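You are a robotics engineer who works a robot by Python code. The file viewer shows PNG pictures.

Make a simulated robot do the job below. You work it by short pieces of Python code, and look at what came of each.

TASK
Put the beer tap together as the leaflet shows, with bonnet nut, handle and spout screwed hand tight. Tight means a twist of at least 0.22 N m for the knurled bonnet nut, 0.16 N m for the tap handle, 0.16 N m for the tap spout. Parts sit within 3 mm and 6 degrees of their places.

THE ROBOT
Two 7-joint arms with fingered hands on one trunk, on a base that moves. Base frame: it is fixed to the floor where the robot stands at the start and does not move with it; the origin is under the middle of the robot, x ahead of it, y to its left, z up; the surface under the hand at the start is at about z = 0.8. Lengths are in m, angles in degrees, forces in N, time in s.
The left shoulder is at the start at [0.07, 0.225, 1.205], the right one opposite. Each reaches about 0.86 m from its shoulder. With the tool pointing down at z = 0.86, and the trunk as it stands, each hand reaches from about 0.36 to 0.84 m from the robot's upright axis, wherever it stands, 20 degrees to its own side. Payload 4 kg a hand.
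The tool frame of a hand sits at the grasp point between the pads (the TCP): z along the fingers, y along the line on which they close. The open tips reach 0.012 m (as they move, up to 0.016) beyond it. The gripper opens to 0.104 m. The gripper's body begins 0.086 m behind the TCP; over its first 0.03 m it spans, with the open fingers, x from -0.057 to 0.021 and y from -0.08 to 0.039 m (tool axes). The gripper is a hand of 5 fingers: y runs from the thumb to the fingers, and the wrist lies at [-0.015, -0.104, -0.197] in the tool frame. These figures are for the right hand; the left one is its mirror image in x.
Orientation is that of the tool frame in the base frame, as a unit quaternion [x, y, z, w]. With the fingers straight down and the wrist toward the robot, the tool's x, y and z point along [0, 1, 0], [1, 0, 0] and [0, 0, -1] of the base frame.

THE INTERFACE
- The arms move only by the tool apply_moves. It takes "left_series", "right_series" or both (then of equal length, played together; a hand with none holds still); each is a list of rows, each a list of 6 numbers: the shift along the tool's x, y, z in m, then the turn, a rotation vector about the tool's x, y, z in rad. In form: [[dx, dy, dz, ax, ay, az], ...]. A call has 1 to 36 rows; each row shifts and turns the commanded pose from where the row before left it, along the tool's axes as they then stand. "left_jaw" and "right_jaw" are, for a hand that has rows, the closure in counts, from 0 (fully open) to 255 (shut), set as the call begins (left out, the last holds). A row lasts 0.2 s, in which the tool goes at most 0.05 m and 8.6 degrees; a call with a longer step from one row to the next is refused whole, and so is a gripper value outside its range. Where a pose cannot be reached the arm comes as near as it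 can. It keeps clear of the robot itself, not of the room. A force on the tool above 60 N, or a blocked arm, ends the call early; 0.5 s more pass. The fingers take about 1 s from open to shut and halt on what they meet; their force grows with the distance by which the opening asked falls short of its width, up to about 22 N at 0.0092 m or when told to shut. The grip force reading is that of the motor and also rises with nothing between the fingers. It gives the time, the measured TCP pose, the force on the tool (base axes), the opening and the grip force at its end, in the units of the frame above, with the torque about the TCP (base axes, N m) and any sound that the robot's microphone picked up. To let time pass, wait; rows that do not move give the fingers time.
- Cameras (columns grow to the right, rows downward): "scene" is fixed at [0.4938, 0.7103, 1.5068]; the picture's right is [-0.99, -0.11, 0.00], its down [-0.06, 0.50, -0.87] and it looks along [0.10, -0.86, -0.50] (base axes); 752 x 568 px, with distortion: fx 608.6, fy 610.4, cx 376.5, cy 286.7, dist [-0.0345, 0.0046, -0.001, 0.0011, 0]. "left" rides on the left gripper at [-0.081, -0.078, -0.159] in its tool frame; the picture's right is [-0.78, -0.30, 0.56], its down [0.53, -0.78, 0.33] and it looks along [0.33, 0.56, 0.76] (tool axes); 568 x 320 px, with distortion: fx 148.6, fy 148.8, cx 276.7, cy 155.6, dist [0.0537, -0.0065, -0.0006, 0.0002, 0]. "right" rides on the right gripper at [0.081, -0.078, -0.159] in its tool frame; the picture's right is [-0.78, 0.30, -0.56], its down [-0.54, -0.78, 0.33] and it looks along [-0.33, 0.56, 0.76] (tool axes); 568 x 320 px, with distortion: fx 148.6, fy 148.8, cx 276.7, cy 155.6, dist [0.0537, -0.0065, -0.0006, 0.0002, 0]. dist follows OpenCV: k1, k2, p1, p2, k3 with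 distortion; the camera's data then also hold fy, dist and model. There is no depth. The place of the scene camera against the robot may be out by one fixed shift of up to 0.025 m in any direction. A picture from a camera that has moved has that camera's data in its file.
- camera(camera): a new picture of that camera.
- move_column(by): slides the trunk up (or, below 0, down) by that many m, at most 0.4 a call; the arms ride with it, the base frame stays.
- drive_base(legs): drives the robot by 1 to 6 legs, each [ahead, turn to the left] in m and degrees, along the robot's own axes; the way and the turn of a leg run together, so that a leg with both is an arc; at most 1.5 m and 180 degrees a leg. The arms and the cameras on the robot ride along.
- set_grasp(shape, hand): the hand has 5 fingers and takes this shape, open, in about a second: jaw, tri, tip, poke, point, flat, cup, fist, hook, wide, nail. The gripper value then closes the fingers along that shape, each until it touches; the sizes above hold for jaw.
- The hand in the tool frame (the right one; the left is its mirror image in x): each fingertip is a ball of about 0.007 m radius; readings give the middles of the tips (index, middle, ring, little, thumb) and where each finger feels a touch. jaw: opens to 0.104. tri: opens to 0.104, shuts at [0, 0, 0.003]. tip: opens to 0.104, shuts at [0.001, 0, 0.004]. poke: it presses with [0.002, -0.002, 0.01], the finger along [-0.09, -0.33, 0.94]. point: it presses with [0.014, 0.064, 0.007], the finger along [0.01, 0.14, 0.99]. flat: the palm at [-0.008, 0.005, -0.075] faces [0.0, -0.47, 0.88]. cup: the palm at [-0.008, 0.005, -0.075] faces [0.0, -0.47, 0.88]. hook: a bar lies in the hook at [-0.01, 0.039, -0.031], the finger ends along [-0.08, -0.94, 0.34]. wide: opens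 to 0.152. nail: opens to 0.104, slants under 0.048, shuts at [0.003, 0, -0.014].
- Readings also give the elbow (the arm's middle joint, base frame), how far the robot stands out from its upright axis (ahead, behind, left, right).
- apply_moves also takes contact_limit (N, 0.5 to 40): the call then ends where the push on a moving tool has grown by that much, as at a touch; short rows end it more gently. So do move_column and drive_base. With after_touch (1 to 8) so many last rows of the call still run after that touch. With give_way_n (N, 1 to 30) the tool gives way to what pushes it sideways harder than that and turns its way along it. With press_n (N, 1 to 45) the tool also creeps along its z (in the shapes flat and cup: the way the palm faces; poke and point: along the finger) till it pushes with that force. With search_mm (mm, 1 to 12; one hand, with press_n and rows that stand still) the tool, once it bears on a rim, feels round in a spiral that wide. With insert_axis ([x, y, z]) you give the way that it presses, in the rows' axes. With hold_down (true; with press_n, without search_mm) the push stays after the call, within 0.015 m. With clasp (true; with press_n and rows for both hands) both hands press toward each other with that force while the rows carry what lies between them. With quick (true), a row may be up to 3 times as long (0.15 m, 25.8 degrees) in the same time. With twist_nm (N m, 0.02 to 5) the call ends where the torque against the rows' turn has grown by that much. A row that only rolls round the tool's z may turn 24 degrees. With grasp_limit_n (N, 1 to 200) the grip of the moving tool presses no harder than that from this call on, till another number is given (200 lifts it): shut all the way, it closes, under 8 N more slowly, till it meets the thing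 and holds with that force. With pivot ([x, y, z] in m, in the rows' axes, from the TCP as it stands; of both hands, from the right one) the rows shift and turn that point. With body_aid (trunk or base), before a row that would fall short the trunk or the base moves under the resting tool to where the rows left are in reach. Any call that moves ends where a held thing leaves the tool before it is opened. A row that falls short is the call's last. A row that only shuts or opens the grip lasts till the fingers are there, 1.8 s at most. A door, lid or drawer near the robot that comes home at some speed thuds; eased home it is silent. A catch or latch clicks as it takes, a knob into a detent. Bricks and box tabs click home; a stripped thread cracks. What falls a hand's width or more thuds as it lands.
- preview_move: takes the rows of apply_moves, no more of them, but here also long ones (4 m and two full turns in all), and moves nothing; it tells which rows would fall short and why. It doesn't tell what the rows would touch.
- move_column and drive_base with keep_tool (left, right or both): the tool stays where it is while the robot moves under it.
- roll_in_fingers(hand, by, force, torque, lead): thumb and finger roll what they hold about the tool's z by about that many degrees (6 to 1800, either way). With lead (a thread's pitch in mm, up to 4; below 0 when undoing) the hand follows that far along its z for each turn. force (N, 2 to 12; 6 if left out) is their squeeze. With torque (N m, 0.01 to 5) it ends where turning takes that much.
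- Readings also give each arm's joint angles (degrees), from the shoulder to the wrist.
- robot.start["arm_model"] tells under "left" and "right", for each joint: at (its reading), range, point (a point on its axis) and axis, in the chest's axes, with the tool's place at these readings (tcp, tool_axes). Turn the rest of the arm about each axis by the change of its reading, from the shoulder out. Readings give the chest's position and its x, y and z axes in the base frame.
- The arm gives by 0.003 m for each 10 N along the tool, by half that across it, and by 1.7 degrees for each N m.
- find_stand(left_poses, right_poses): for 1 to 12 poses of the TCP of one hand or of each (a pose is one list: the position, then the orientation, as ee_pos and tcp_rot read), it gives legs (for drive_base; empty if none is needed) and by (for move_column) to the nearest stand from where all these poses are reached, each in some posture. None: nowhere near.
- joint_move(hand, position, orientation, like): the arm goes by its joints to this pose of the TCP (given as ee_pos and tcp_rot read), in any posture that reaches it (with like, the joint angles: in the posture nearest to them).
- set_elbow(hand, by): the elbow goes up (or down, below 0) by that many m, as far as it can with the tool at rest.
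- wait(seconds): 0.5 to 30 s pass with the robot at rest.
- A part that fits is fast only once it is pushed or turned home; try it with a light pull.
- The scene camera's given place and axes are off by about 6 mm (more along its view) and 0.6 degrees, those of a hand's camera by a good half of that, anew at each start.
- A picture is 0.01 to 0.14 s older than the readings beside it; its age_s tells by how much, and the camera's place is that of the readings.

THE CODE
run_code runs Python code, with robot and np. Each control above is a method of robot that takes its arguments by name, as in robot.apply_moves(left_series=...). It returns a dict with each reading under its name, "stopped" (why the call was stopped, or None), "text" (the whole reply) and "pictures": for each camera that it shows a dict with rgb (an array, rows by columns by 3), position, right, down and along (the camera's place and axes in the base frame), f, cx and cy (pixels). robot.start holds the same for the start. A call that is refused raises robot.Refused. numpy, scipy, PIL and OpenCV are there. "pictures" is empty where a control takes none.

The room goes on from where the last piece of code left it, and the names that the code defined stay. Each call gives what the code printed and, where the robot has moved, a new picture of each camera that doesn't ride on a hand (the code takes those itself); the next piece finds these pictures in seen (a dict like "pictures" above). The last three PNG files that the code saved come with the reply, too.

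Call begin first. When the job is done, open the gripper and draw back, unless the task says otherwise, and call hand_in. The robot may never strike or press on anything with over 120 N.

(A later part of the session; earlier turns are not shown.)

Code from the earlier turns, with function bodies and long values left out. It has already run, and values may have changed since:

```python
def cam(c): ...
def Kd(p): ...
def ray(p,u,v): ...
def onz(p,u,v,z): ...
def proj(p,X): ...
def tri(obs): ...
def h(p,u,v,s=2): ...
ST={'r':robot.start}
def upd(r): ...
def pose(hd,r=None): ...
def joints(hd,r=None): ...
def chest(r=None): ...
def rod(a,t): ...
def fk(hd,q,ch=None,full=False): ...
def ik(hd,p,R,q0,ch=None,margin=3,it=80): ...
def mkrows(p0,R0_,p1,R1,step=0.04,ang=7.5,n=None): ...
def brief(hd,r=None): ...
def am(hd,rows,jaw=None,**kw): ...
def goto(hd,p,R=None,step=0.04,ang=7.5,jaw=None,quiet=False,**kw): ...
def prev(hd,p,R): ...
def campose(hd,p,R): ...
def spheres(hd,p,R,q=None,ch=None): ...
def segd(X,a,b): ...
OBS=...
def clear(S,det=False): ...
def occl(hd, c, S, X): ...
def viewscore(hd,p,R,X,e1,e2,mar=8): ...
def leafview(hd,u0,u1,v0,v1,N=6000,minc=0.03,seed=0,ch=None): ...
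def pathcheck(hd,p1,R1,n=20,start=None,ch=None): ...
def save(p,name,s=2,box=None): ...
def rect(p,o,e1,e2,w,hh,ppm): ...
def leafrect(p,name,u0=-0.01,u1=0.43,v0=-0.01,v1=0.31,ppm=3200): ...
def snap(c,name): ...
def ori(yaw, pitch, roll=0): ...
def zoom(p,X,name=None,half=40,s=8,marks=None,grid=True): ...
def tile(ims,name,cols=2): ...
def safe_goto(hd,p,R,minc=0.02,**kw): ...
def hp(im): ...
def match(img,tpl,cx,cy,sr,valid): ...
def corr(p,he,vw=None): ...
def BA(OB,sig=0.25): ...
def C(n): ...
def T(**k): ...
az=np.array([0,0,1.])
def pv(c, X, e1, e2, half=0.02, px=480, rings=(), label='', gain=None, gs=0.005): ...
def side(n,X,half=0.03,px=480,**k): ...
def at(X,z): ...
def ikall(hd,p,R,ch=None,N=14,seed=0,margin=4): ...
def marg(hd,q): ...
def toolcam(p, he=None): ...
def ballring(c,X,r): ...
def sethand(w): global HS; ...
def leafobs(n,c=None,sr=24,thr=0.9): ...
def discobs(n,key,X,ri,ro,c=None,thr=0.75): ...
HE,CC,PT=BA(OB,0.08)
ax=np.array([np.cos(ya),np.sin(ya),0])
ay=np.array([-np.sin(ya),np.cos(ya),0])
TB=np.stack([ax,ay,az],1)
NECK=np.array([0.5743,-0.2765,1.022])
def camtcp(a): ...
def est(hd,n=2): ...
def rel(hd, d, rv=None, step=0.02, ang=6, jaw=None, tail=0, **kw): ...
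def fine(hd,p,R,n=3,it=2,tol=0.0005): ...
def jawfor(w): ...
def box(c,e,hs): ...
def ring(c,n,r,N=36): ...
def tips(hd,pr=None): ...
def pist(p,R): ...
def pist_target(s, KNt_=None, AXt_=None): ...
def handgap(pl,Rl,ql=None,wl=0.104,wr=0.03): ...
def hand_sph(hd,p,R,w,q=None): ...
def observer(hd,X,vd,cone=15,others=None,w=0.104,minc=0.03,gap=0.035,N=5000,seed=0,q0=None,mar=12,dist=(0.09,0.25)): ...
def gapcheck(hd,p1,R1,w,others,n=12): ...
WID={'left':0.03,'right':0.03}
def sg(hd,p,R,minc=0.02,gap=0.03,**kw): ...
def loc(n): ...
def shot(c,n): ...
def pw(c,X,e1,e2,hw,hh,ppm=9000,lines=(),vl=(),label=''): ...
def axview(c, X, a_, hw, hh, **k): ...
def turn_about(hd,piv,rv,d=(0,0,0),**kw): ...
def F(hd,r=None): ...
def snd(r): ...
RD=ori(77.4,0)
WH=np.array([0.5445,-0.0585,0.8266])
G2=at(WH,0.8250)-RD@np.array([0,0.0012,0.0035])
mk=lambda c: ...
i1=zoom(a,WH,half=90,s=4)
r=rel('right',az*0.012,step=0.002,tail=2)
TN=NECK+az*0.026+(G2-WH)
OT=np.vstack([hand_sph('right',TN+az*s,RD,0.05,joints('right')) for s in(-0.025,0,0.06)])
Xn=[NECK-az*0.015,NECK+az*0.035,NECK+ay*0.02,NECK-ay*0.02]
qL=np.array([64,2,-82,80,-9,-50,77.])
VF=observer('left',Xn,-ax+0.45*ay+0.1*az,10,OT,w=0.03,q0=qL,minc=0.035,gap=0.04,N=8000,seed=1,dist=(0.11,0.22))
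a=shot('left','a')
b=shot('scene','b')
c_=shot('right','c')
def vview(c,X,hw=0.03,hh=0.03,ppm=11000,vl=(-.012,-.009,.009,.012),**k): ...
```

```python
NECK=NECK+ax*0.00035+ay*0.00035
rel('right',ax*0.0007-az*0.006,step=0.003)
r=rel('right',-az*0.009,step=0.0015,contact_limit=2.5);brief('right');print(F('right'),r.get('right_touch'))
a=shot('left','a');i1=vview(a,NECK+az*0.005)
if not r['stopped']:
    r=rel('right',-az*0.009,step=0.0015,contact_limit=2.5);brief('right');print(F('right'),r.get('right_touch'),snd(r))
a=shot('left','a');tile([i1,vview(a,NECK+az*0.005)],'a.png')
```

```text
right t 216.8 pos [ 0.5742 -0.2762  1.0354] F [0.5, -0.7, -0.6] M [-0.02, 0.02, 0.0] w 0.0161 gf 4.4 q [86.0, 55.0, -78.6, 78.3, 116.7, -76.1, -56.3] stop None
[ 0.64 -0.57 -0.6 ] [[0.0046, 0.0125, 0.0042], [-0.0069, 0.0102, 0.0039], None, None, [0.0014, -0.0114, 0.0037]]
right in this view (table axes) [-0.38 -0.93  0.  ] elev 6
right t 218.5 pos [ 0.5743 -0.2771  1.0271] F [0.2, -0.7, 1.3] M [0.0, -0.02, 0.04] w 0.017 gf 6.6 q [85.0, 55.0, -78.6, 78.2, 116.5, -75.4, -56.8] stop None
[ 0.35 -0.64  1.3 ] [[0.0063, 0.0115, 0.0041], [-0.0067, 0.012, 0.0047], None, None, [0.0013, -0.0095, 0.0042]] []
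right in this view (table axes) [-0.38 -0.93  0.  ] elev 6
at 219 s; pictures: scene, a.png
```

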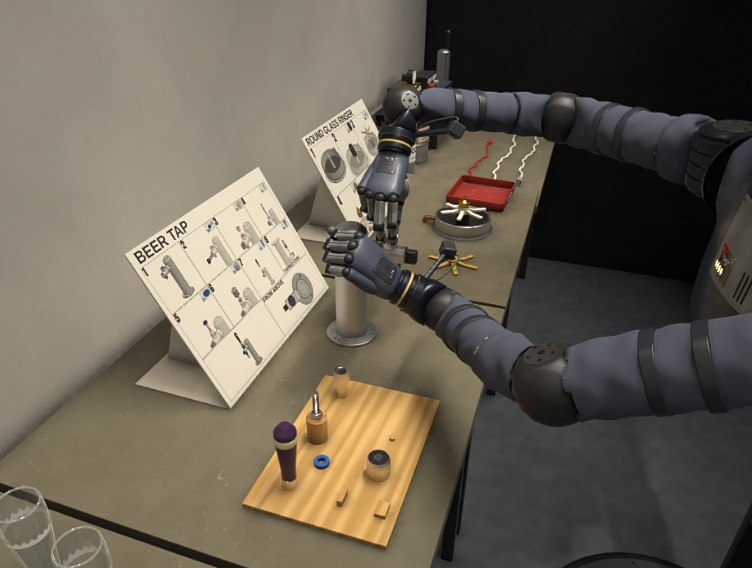

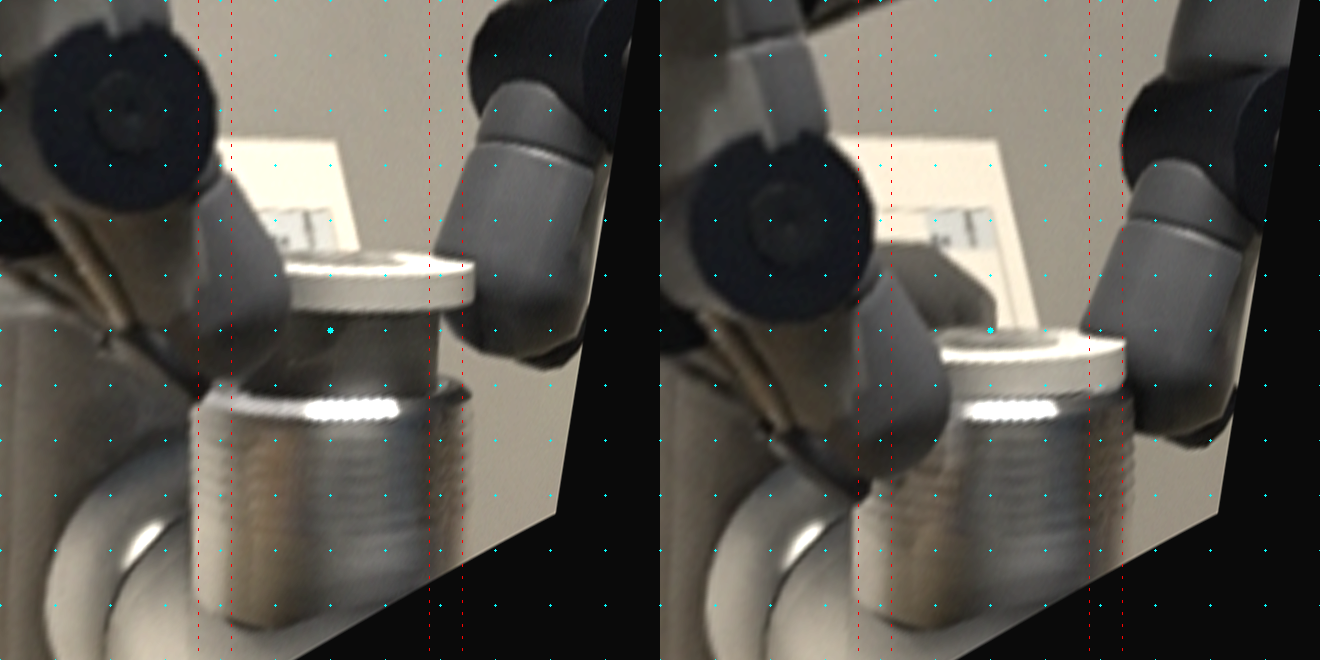

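```python
r=am('right',[[0]*6]*3,jaw=jawfor(0.036));brief('right')
rel('right',az*0.02,step=0.005)
a=shot('left','a');i1=vview(a,NECK+az*0.005)
r=am('right',[[0]*6]*4,jaw=jawfor(0.003));print(r['right_fingertips'])
r=rel('right',-az*0.018,step=0.001,contact_limit=6);brief('right');print(snd(r))
r=upd(robot.wait(seconds=0.5));print(F('right'),r.get('right_touch'))
a=shot('left','a');i2=vview(a,NECK+az*0.005)
rel('right',az*0.04,step=0.008)
a=shot('left','a');tile([i1,i2,vview(a,NECK+az*0.005)],'a.png')
```

```text
right t 220.2 pos [ 0.5757 -0.2779  1.0269] F [0.1, 0.4, -0.4] M [0.02, -0.01, 0.02] w 0.035 gf 0.0 q [85.0, 55.0, -78.6, 78.3, 116.4, -75.3, -56.8] stop None
right in this view (table axes) [-0.38 -0.93  0.  ] elev 6
[[0.0091, 0.0081, 0.004], [-0.0085, 0.0078, 0.0039], [-0.0249, -0.0067, -0.0545], [-0.0366, -0.0083, -0.0623], [0.0004, -0.0095, 0.0027]]
right t 227.5 pos [ 0.5744 -0.2775  1.0369] F [1.1, -0.4, 1.1] M [0.03, -0.03, 0.0] w 0.004 gf 0.0 q [85.5, 54.7, -77.5, 78.0, 116.2, -76.7, -56.0] stop stopped in row 17 (right hand): the force on the tool changed by as much as was asked; the commanded pose now lies on the row's line, as far along as the tool got
["stopped in row 17 (right hand): the force on the tool changed by as much as was asked; the commanded pose now lies on the row's line, as far along as the tool got"]
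[0.15 0.03 2.  ] [[0.0061, 0.0111, 0.0117], None, None, None, None]
right in this view (table axes) [-0.38 -0.93  0.  ] elev 6
right in this view (table axes) [-0.38 -0.93  0.  ] elev 6
at 229 s; pictures: scene, a.png
```

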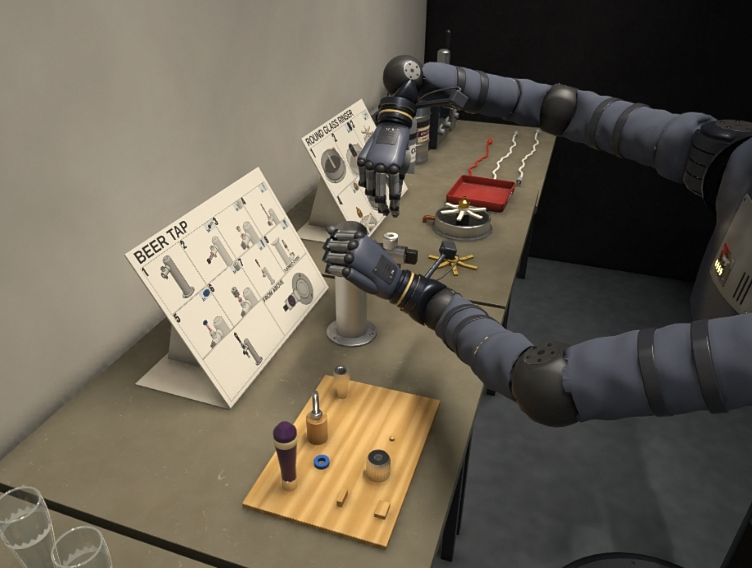

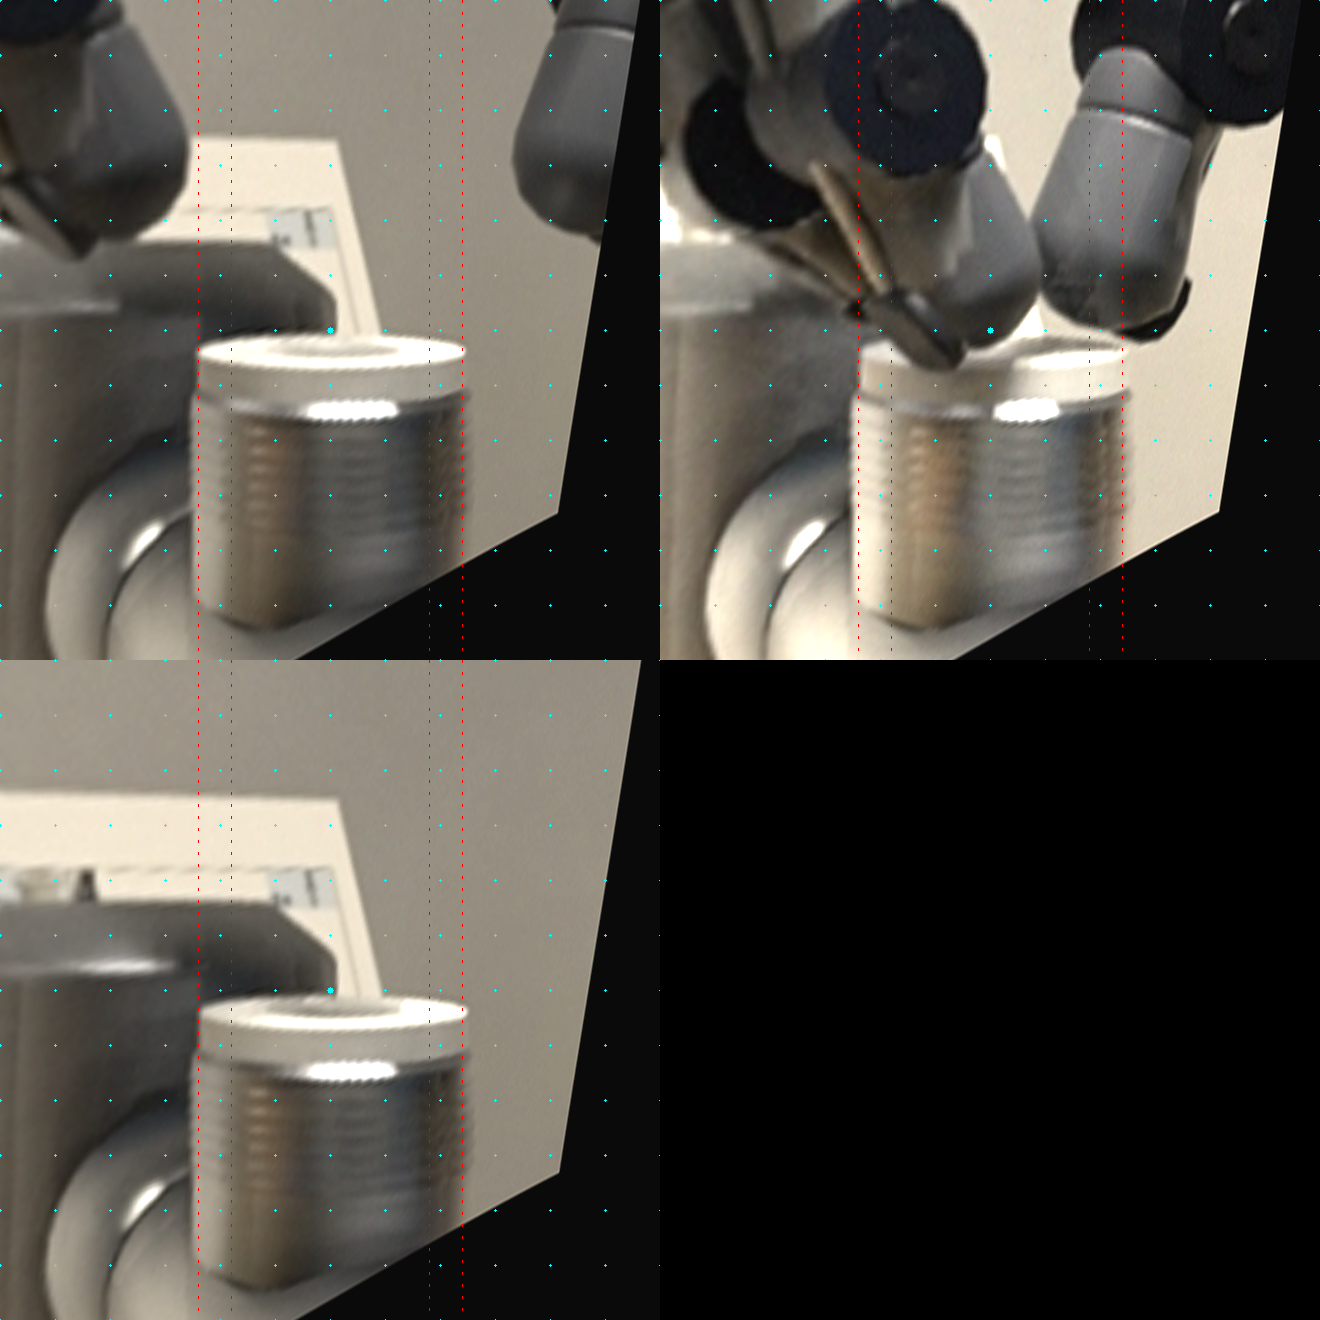

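```python
LVT=T(L2=(440.5,35),S1=(314.7,392),R9=(104.7,83.3))
tile([vview(C(n),at(LVT,0.875),hw=0.02,hh=0.04,ppm=9000,vl=(-.0047,.0047),label=n) for n in ['L8','L2','L4','R13','R14','R6','S1','R9']],'a.png',4)
```

```text
[0.6574 0.0112 0.9006] res mm [0.9 0.5 1.1]
right in this view (table axes) [ 0.32 -0.95  0.  ] elev 7
right in this view (table axes) [-0.37 -0.93  0.  ] elev 23
right in this view (table axes) [ 0.36 -0.93  0.  ] elev 35
right in this view (table axes) [ 0.75 -0.66  0.  ] elev 32
right in this view (table axes) [ 0.06 -1.    0.  ] elev 24
right in this view (table axes) [ 0.92 -0.39  0.  ] elev 30
right in this view (table axes) [-0.9  -0.44  0.  ] elev 41
right in this view (table axes) [ 0.96 -0.28  0.  ] elev 53
at 229 s; pictures: a.png
```

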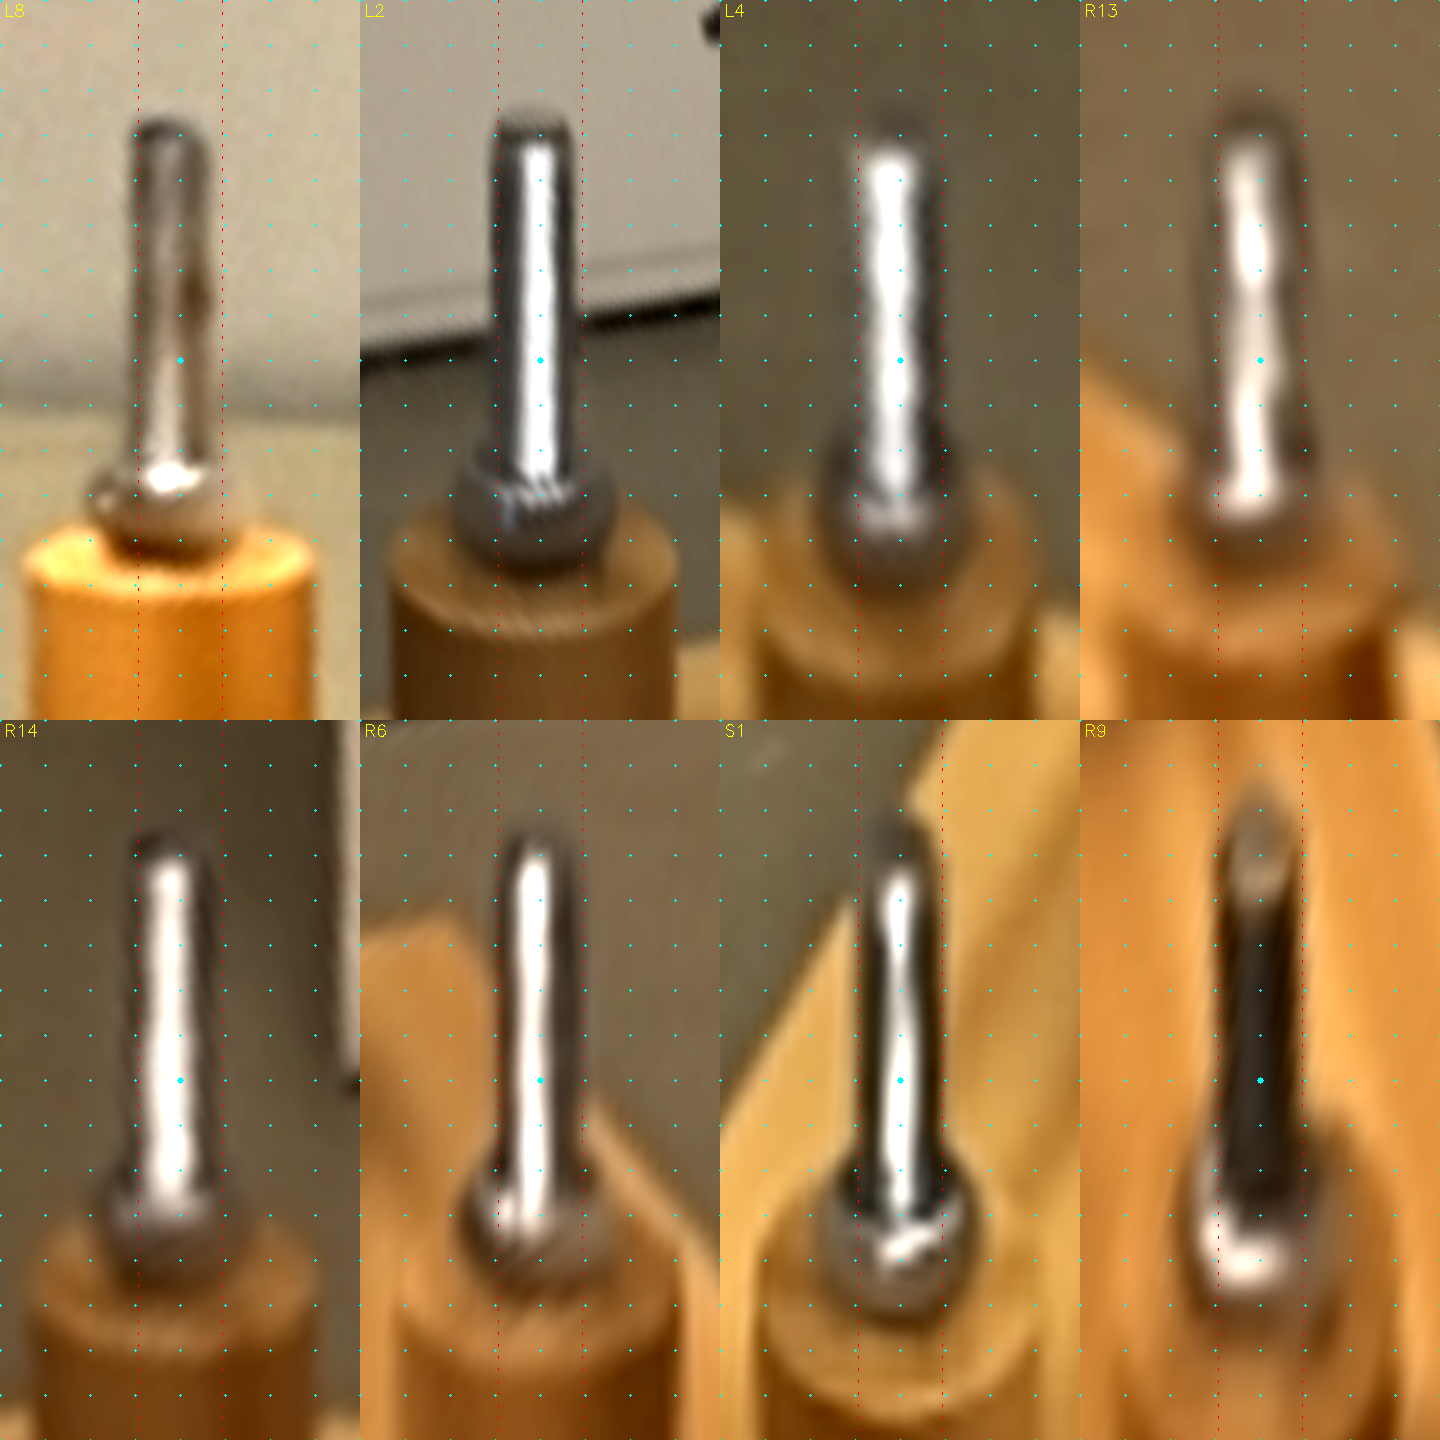

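```python
LV=at(LVT+ay*0.00085,0.901)
G3=at(LV,0.890)-RD@np.array([0,-0.0005,0.0033])
q=ik('right',G3,RD,joints('right'))[0];print(q.round())
OT=np.vstack([hand_sph('right',G3+az*s,RD,0.04,q) for s in(0,0.05,0.1)])
VL=observer('left',[at(LV,0.86),at(LV,0.96)],-ax+0.3*ay+0.1*az,15,OT,w=0.03,q0=np.array([46,28,-68,116,-4,-60,72.]),minc=0.05,gap=0.05,N=8000,seed=2)
sg('right',TN+az*0.06,RD,step=0.02)
ok=sg('left',[0.62,-0.05,1.05],VF[2],step=0.03) and sg('left',VL[1]+np.array([0,0,0.05]),VL[2],step=0.03) and sg('left',VL[1],VL[2],step=0.02)
upd(robot.set_grasp(shape='tip',hand='right'));am('right',[[0]*6]*2,jaw=jawfor(0.028));WID['right']=0.028
ob=OBS.pop('lever')
ok=ok and sg('right',[0.60,-0.12,1.09],RD,step=0.03) and sg('right',G3+az*0.09,RD,step=0.03) and sg('right',G3+az*0.03,RD,minc=0.012,step=0.015)
if ok:
    pg,Rg=fine('right',G3+az*0.03,RD)
a=shot('left','a');b=shot('right','b')
mk=lambda c:[ring(LV,az,0.0045),ring(at(LV,0.859),az,0.009)]+[ballring(c,x,0.007) for x in tips('right',(pg,Rg))[[0,4]]]
tile([zoom(a,LV,half=72,s=5,marks=mk(a)),zoom(b,LV,half=36,s=10,marks=mk(b))],'a.png');save(a,'b.png')
```

```text
[ 76.  10. -84.  46. 105. -57. -50.]
res 1.62 p [0.7031 0.1789 0.9422] z [ 0.79  0.12 -0.6 ] y [ 0.61 -0.2   0.76] cam [-0.1449  0.0535  0.0498] q [ 47.  38. -69.  93. -36. -49.  83.]
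right t 230.3 pos [ 0.5763 -0.2768  1.1115] F [-0.5, -0.5, -0.4] M [0.02, 0.01, -0.04] w 0.0028 gf 0.0 q [92.0, 52.6, -74.0, 75.1, 116.4, -84.9, -52.4] stop None
   err mm [2.2618 0.8711 1.6   ] deg 0.39
left t 231.8 pos [ 0.6187 -0.0481  1.05  ] F [-0.3, 0.1, -0.6] M [0.04, 0.0, -0.01] w 0.0001 gf 0.1 q [57.5, 15.4, -91.9, 91.8, -60.4, -81.5, 139.5] stop None
   err mm [-1.3  1.9  0. ] deg 0.27
left t 234.0 pos [0.7035 0.1792 0.9934] F [0.3, 0.7, -0.4] M [0.0, -0.02, -0.02] w 0.0001 gf 0.0 q [74.9, 42.1, -99.6, 98.3, -23.7, -59.7, 96.4] stop None
   err mm [0.3668 0.3401 1.2171] deg 0.29
left t 235.2 pos [0.704  0.1776 0.9419] F [-0.1, -0.4, -0.1] M [0.02, -0.04, 0.02] w 0.0001 gf 0.1 q [69.2, 39.5, -100.5, 92.4, -31.2, -58.9, 102.1] stop None
   err mm [ 0.8668 -1.2599 -0.2829] deg 0.42
right t 239.9 pos [ 0.5995 -0.1225  1.0874] F [0.1, -0.2, -0.5] M [-0.01, 0.01, 0.05] w 0.0291 gf 0.0 q [92.9, 36.5, -79.6, 76.4, 111.7, -72.7, -38.2] stop None
   err mm [-0.5 -2.5 -2.6] deg 0.18
right t 241.8 pos [0.6581 0.0139 0.9846] F [-0.2, 0.8, -0.2] M [0.02, -0.01, 0.0] w 0.0291 gf 0.1 q [85.1, 11.2, -82.7, 50.4, 106.8, -63.6, -43.9] stop None
   err mm [0.3641 1.4053 1.3   ] deg 0.18
right t 243.3 pos [0.6567 0.0135 0.9228] F [-0.1, -0.1, -0.7] M [0.01, 0.0, -0.05] w 0.0291 gf 0.0 q [79.0, 10.4, -83.2, 48.3, 105.5, -59.4, -48.3] stop None
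   err mm [-1.0359  1.0053 -0.5   ] deg 0.33
fine: left over (table axes) mm [ 1.66 -0.49  0.25] deg [-0.26 -0.18 -0.14]
a no leaflet
b no leaflet
at 247 s; pictures: scene, a.png, b.png
```

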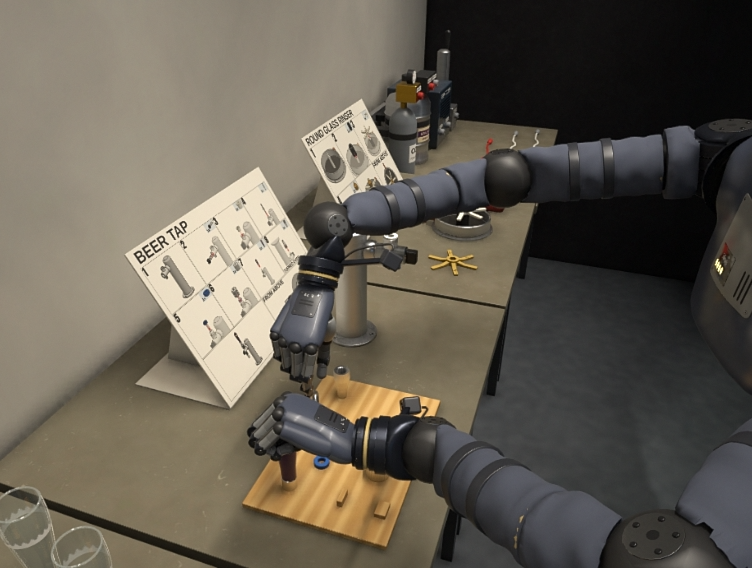

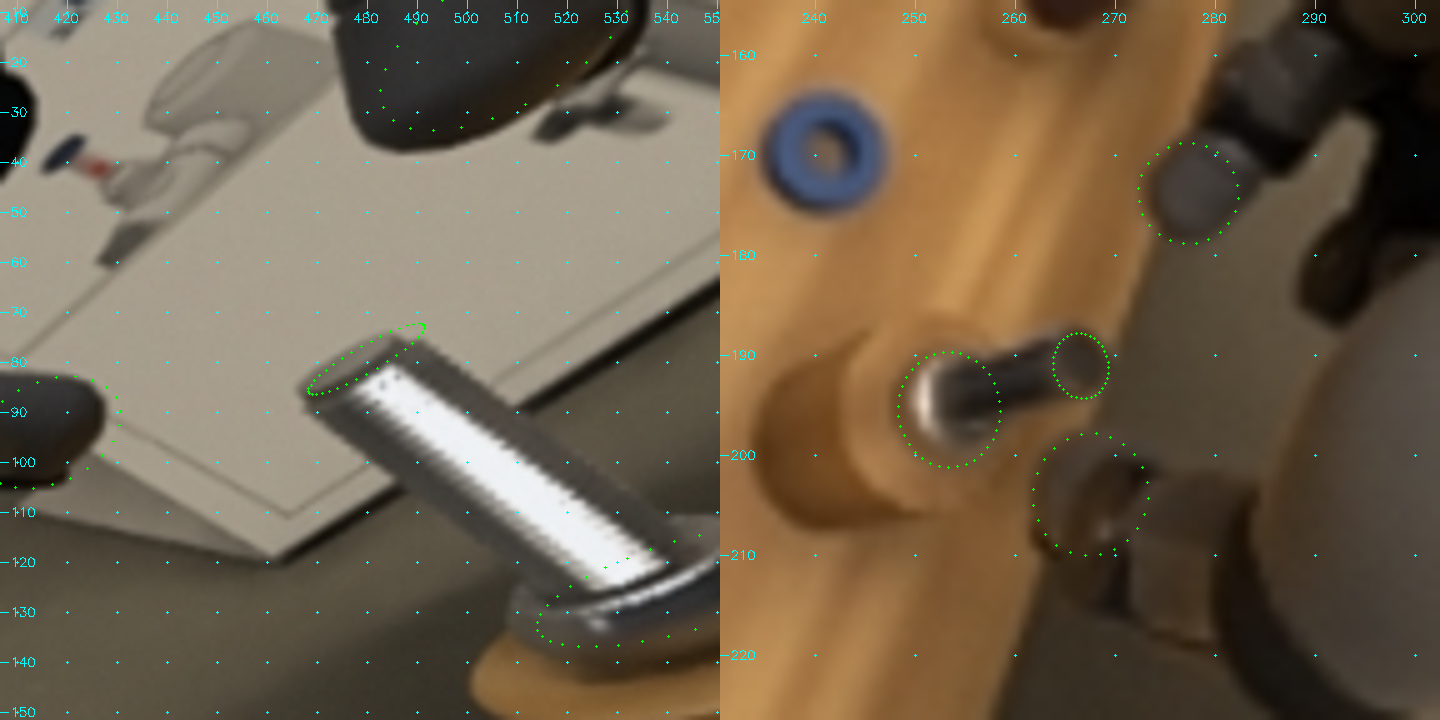

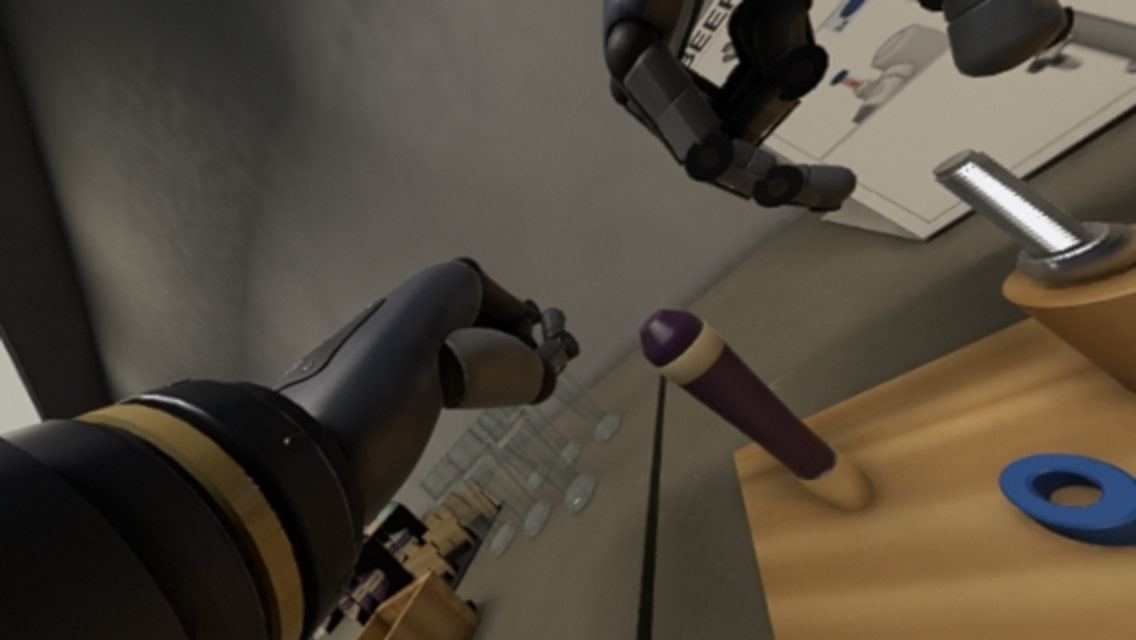

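```python
r=rel('right',-az*0.03+ax*0.001,step=0.005,contact_limit=3);brief('right')
pg,Rg=fine('right',G3,RD)
print((tips('right',(pg,Rg))-LV)[[0,4]]@TB*1e3,ST['r']['right_fingertips'])
b=snap('right','b');tc=toolcam(b);top=Rg.T@(LV-pg);print(top)
a=shot('left','a')
ex,ey,ez=np.eye(3)
tile([pv(tc,np.array([0,0,top[2]]),-ey,-ex,0.025,700,rings=(0.0045,)),pv(tc,np.array([0,0,0.0035]),-ey,-ex,0.025,700,rings=(0.0045,))],'a.png')
```

```text
right t 249.2 pos [0.659  0.014  0.8935] F [0.0, 0.2, -0.7] M [0.01, 0.01, 0.02] w 0.0291 gf 0.1 q [76.0, 9.0, -82.4, 45.0, 104.9, -58.0, -51.5] stop None
fine: left over (table axes) mm [ 0.06 -0.8  -1.58] deg [ 0.07  0.47 -0.09]
[[  0.1402  22.795  -10.644 ]
 [ -0.4071 -21.3035  -8.4983]] [[-0.0002, 0.0215, 0.0045], [-0.0095, -0.0027, -0.0465], [-0.0249, -0.0067, -0.0545], [-0.0375, -0.0076, -0.062], [0.0004, -0.0226, 0.0024]]
[-0.0001 -0.0013 -0.0061]
a no leaflet
at 253 s; pictures: scene, a.png
```

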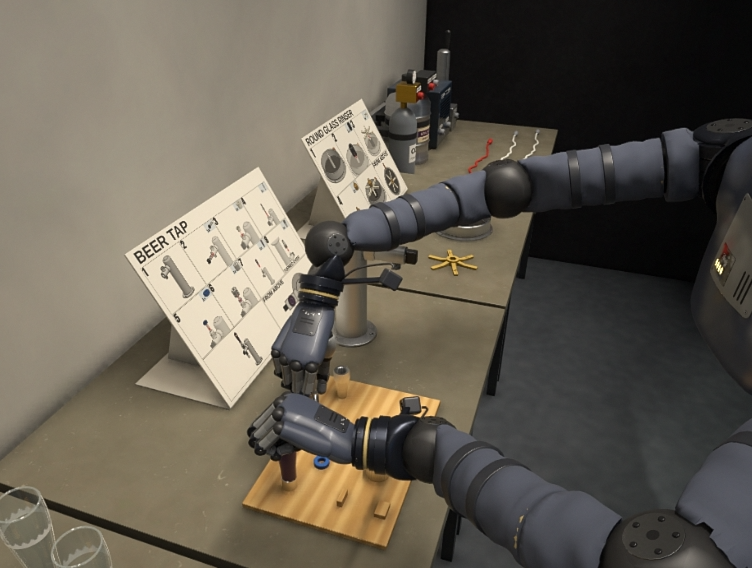

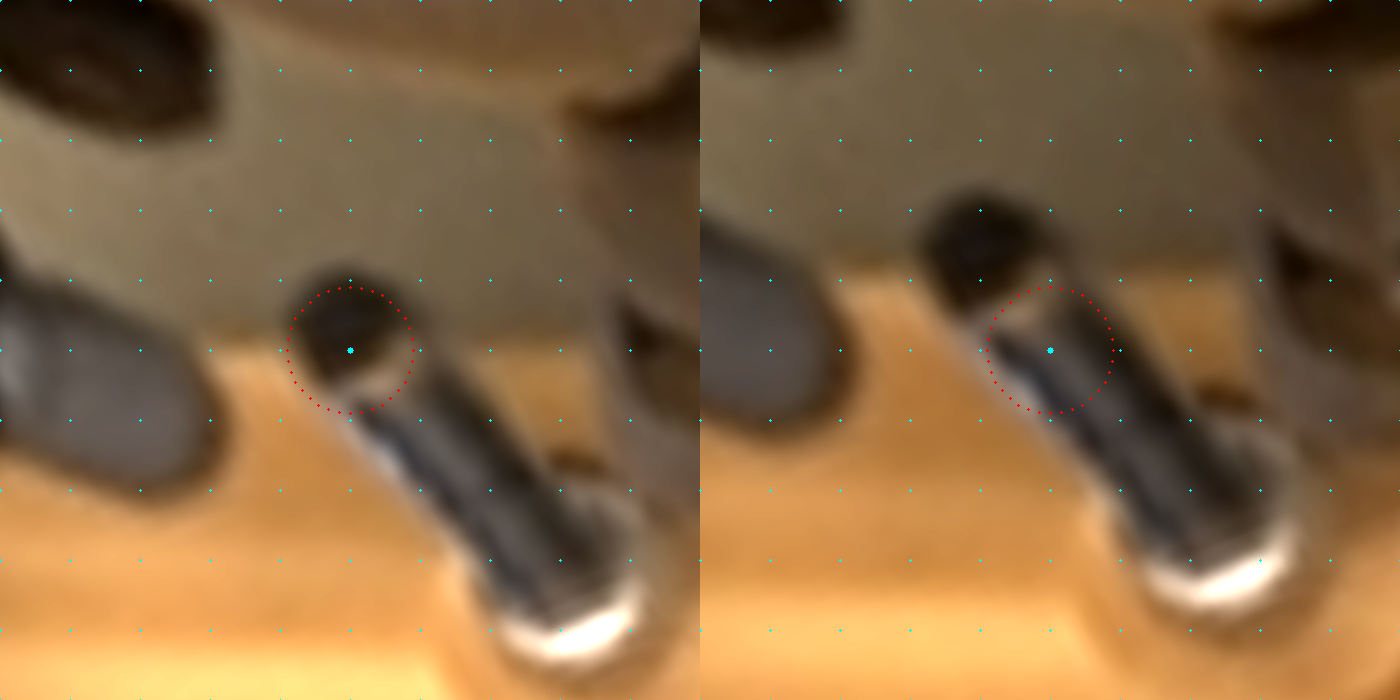

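```python
rel('right',ax*0.0006-az*0.0015)
am('right',[[0]*6]*3,jaw=jawfor(0.015))
r=am('right',[[0]*6]*8,jaw=255,grasp_limit_n=7);r=upd(robot.wait(seconds=0.7));brief('right');print(r.get('right_touch'),r['right_fingertips'],F('right'))
r=am('right',[[0]*6]*4,jaw=255,grasp_limit_n=11);brief('right');print(r.get('right_touch'),F('right'))
pg,Rg=est('right',2);print(Rg.T@(LV-pg))
r=rel('right',az*0.012,step=0.002,contact_limit=4);brief('right');print(r.get('right_touch'),F('right'))
if not r['stopped']: r=rel('right',az*0.043,step=0.005,contact_limit=4);brief('right');print(r.get('right_touch'),F('right'))
a=shot('left','a');save(a,'b.png');b=shot('scene','b')
tile([vview(c,at(LV,0.905),hw=0.025,hh=0.06,ppm=9000,vl=(-.0045,.0045)) for c in (a,b)],'a.png')
```

```text
right t 258.7 pos [0.6593 0.0147 0.893 ] F [-0.2, 0.0, 1.2] M [0.01, 0.02, 0.01] w 0.0006 gf 7.0 q [76.0, 9.0, -82.6, 45.3, 104.2, -57.5, -51.1] stop None
[[0.0015, 0.0048, 0.0039], None, None, None, [-0.0001, -0.0048, 0.0027]] [[0.0008, 0.0083, 0.0047], [-0.0079, -0.0025, -0.0596], [-0.0249, -0.0043, -0.0657], [-0.0372, -0.0055, -0.0695], [-0.0001, -0.0105, 0.0034]] [ 0.12 -0.34  0.21]
right t 259.6 pos [0.6593 0.0148 0.8929] F [-0.4, -0.1, -0.5] M [0.01, -0.01, 0.03] w 0.0007 gf 11.0 q [76.0, 9.0, -82.6, 45.3, 104.2, -57.5, -51.1] stop None
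[[-0.0003, 0.0033, 0.0051], None, None, None, [0.0001, -0.0058, 0.0029]] [-0.01  0.01  0.1 ]
[ 0.0009 -0.0026 -0.0087]
right t 261.9 pos [0.6588 0.014  0.9054] F [0.0, 0.2, -0.7] M [-0.01, -0.01, 0.01] w 0.0007 gf 11.6 q [76.9, 9.6, -82.3, 46.8, 103.9, -58.2, -49.7] stop None
[[0.0005, 0.0043, 0.0048], None, None, None, [-0.0006, -0.006, 0.0028]] [-0.04  0.2  -0.7 ]
right t 264.2 pos [0.6591 0.0139 0.9469] F [0.1, -0.1, -0.2] M [0.0, -0.01, -0.01] w 0.0007 gf 11.3 q [80.9, 10.8, -82.7, 49.4, 105.1, -60.6, -46.6] stop None
[[0.0009, 0.0038, 0.0051], None, None, None, [0.0005, -0.0051, 0.003]] [ 0.12 -0.08 -0.2 ]
a no leaflet
right in this view (table axes) [-0.32 -0.95  0.  ] elev 19
right in this view (table axes) [-0.9  -0.44  0.  ] elev 40
at 264 s; pictures: scene, b.png, a.png
```

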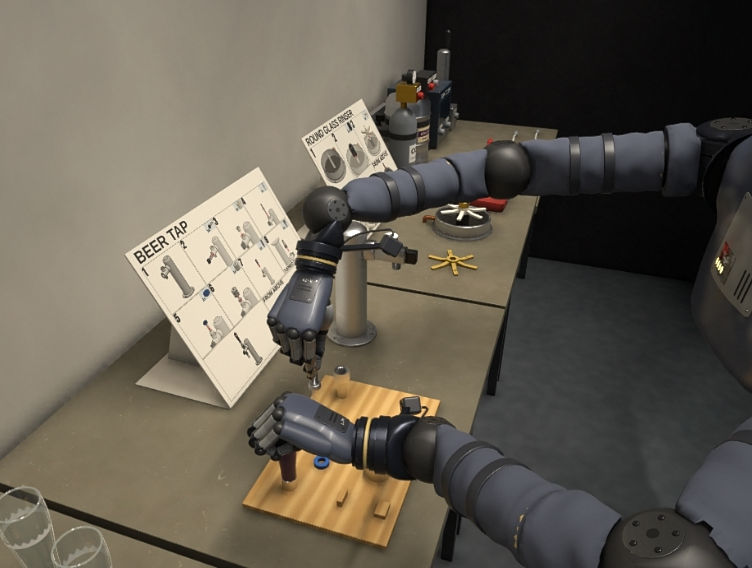

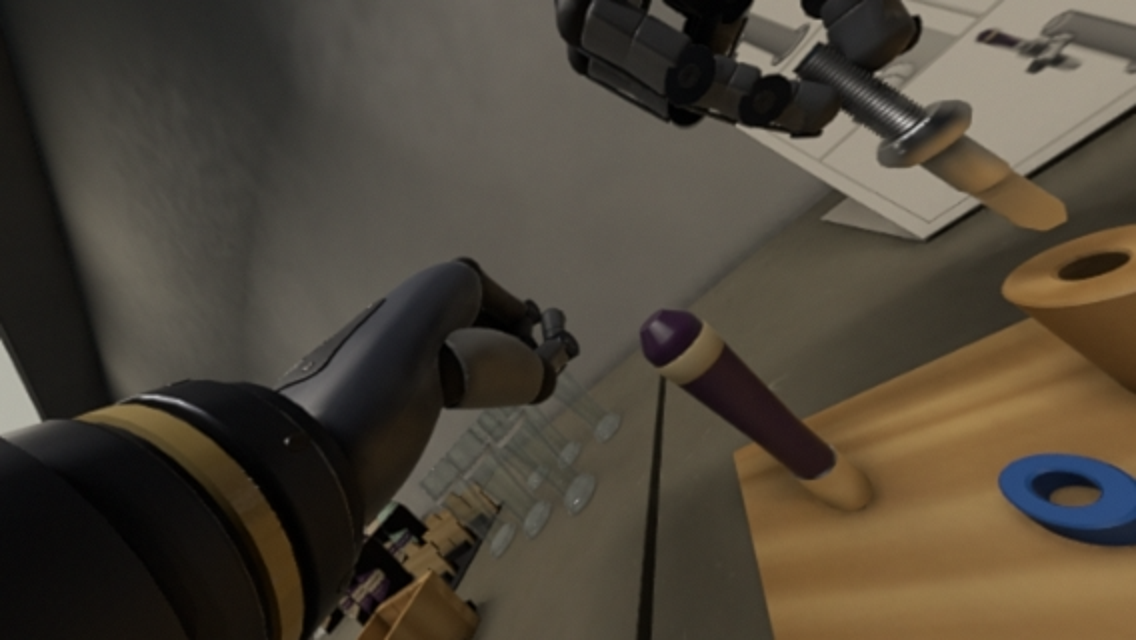

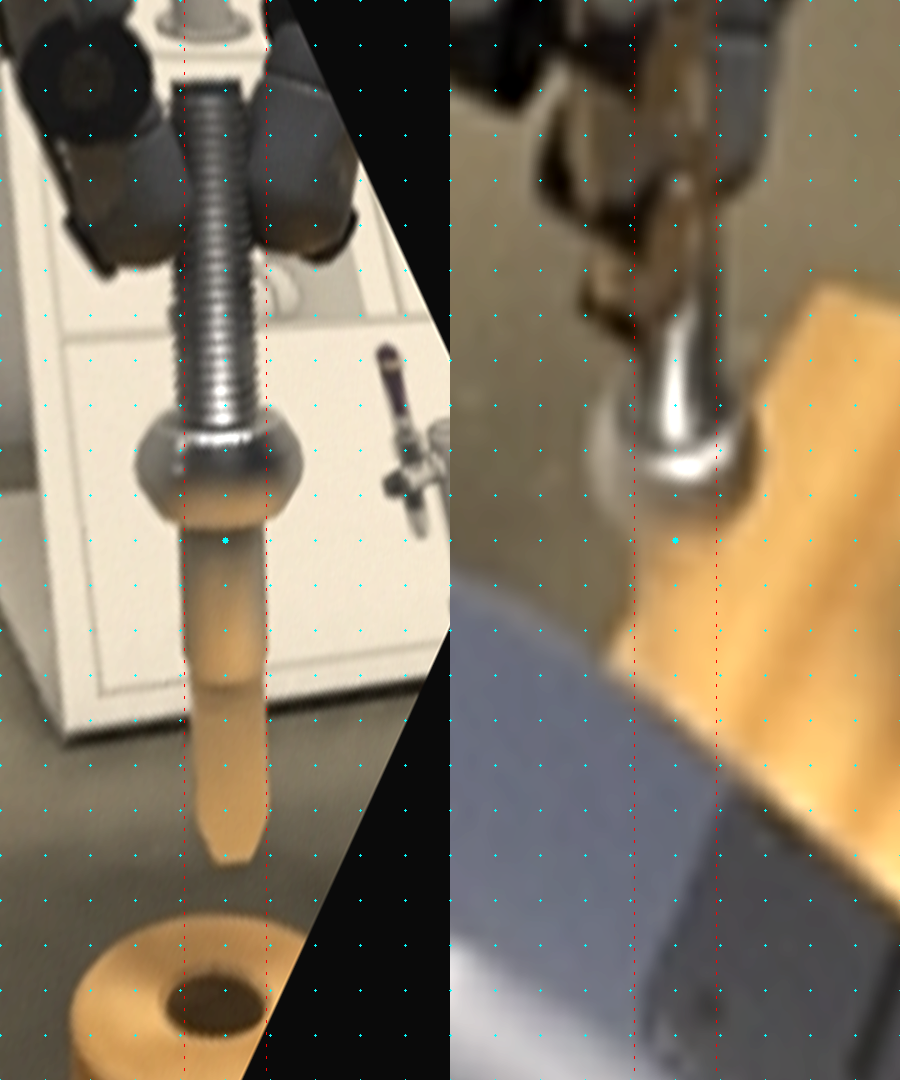

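```python
rel('right',az*0.02,step=0.005)
print(ST['r']['text'].split("allow a turn")[1][:60] if 'allow a turn' in ST['r']['text'] else '')
ims=[];ZC=0.925
yaws=[97.4,77.4,57.4,37.4,17.4,-2.6]
for y_ in yaws:
    p,R=pose('right')
    if not sg('right',at(LV,0.967),ori(y_,0),minc=0.012,ang=5,quiet=True): break
    a=snap('left','lv%d'%y_);a=corr(a,HE['left']);ims.append(vview(a,at(LV,ZC-0.015),hw=0.012,hh=0.03,ppm=10000,vl=(),label=str(y_)))
brief('right');tile(ims,'a.png',6)
```

```text
about the tool's z of: [140.0, -20.0]
trunk travel left (do
right in this view (table axes) [-0.32 -0.95  0.  ] elev 17
right in this view (table axes) [-0.32 -0.95  0.  ] elev 17
right in this view (table axes) [-0.32 -0.95  0.  ] elev 17
right in this view (table axes) [-0.32 -0.95  0.  ] elev 17
right in this view (table axes) [-0.32 -0.95  0.  ] elev 17
right in this view (table axes) [-0.32 -0.95  0.  ] elev 17
right t 273.1 pos [0.6582 0.0138 0.9662] F [0.3, 0.4, -0.3] M [0.02, 0.01, -0.01] w 0.0007 gf 11.0 q [95.2, 9.3, -104.9, 74.0, 61.7, -65.9, 78.1] stop None
at 273 s; pictures: scene, a.png
```

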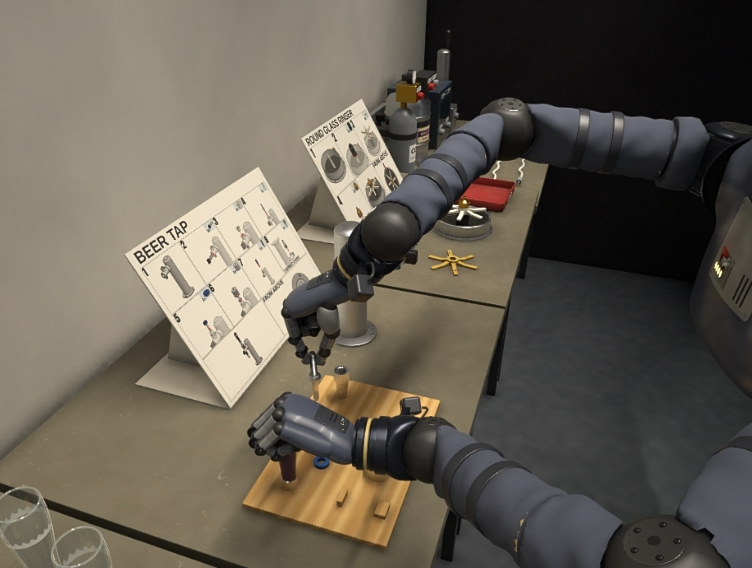

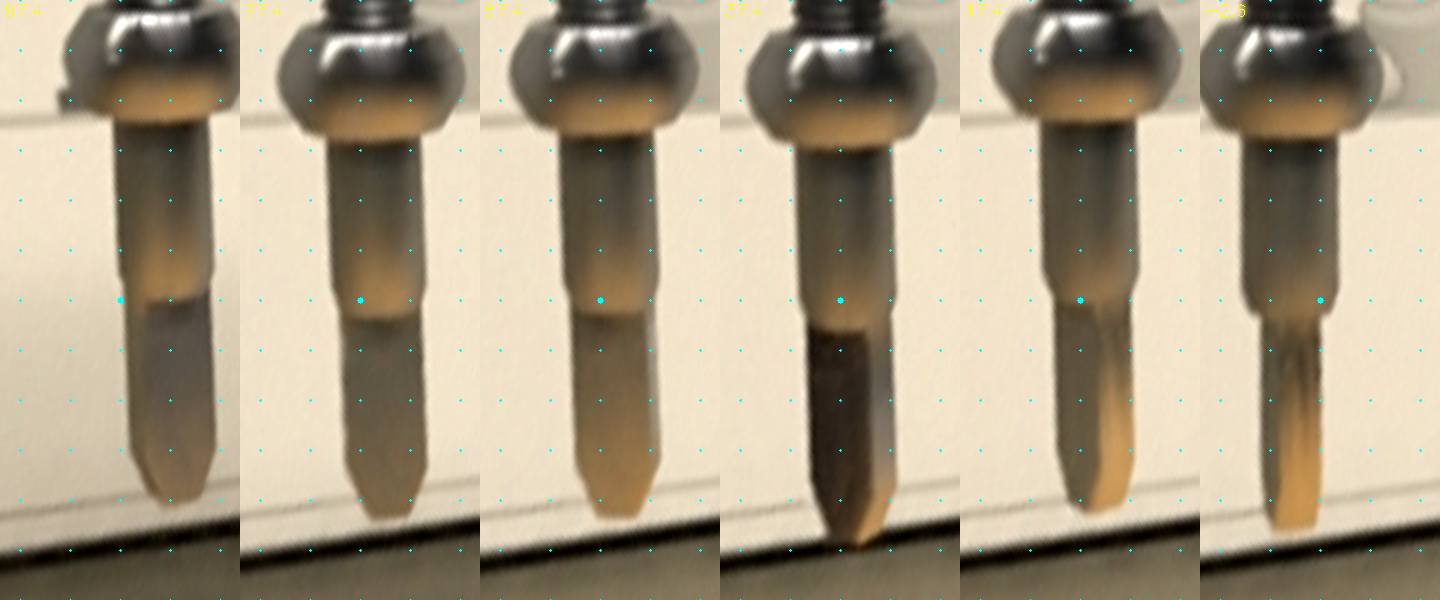

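```python
OBS['lever']=(at(LV,0.8),at(LV,0.842),0.018);OBS.pop('bush',None)
RL=ori(0.6,0)
TL=at(NECK,1.025+0.008+0.0783)
ok=sg('right',[0.65,0.0,1.06],RL,step=0.02) and sg('right',[0.58,-0.15,1.14],RL,step=0.025) and sg('right',TL+az*0.025,RL,step=0.025) and sg('right',TL,RL,step=0.01)
print(ST['r'].get('right_touch'))
ok=ok and sg('left',VL[1]+np.array([-0.02,0,0.09]),VL[2],step=0.03) and sg('left',[0.62,-0.05,1.05],VF[2],step=0.03) and sg('left',VF[1],VF[2],step=0.02)
pg,Rg=fine('right',TL,RL)
a=shot('left','a');b=shot('scene','b')
tile([vview(c,NECK+az*0.04,hw=0.025,hh=0.06,ppm=10000,vl=(-.012,-.0047,.0047,.012)) for c in (a,b)],'a.png')
```

```text
right t 274.5 pos [ 0.6502 -0.001   1.0623] F [-0.6, 0.2, -0.3] M [0.03, 0.0, 0.0] w 0.0007 gf 11.0 q [104.0, 13.6, -100.0, 78.0, 70.3, -70.9, 69.4] stop None
   err mm [ 0.2 -1.   2.3] deg 0.32
right t 276.7 pos [ 0.5814 -0.1494  1.1393] F [-0.6, -0.9, -0.8] M [-0.03, 0.03, -0.06] w 0.0007 gf 11.3 q [113.6, 41.2, -97.4, 102.7, 76.5, -76.1, 63.1] stop None
   err mm [ 1.4  0.6 -0.7] deg 0.33
right t 278.4 pos [ 0.5743 -0.2771  1.1366] F [0.3, 0.2, -0.5] M [0.0, 0.01, 0.02] w 0.0007 gf 11.1 q [113.3, 59.0, -97.0, 104.3, 78.4, -73.4, 47.2] stop None
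   err mm [-0.4179 -0.8652  0.3   ] deg 0.39
right t 279.5 pos [ 0.5755 -0.2757  1.1117] F [0.7, 0.3, -0.7] M [0.02, 0.04, -0.04] w 0.0007 gf 11.0 q [110.5, 59.8, -97.8, 106.0, 75.7, -71.0, 48.4] stop None
   err mm [0.7821 0.5348 0.4   ] deg 0.21
[[0.0012, 0.0047, 0.0052], None, None, None, [-0.0002, -0.0059, 0.0027]]
left t 280.8 pos [0.6813 0.1793 1.0333] F [-0.2, 0.4, -0.5] M [0.0, 0.03, -0.03] w 0.0001 gf 0.2 q [76.9, 46.1, -96.9, 106.7, -19.3, -62.2, 90.9] stop None
   err mm [-1.8332  0.4401  1.1171] deg 0.25
left t 282.9 pos [ 0.6196 -0.0485  1.0488] F [0.0, 0.5, 0.6] M [0.04, 0.0, 0.01] w 0.0001 gf 0.0 q [56.7, 15.1, -91.3, 91.2, -61.1, -81.0, 139.8] stop None
   err mm [-0.4  1.5 -1.2] deg 0.42
left t 284.9 pos [ 0.6783 -0.1737  1.0496] F [-0.4, 0.2, 0.3] M [0.0, 0.05, 0.0] w 0.0001 gf 0.1 q [59.9, -10.5, -90.1, 55.1, -60.0, -73.6, 147.5] stop None
   err mm [0.0602 1.7532 0.786 ] deg 0.38
fine: left over (table axes) mm [ 0.01  1.04 -0.35] deg [0.46 0.2  0.28]
right in this view (table axes) [-0.38 -0.92  0.  ] elev -12
right in this view (table axes) [-0.96 -0.3   0.  ] elev 24
at 289 s; pictures: scene, a.png
```

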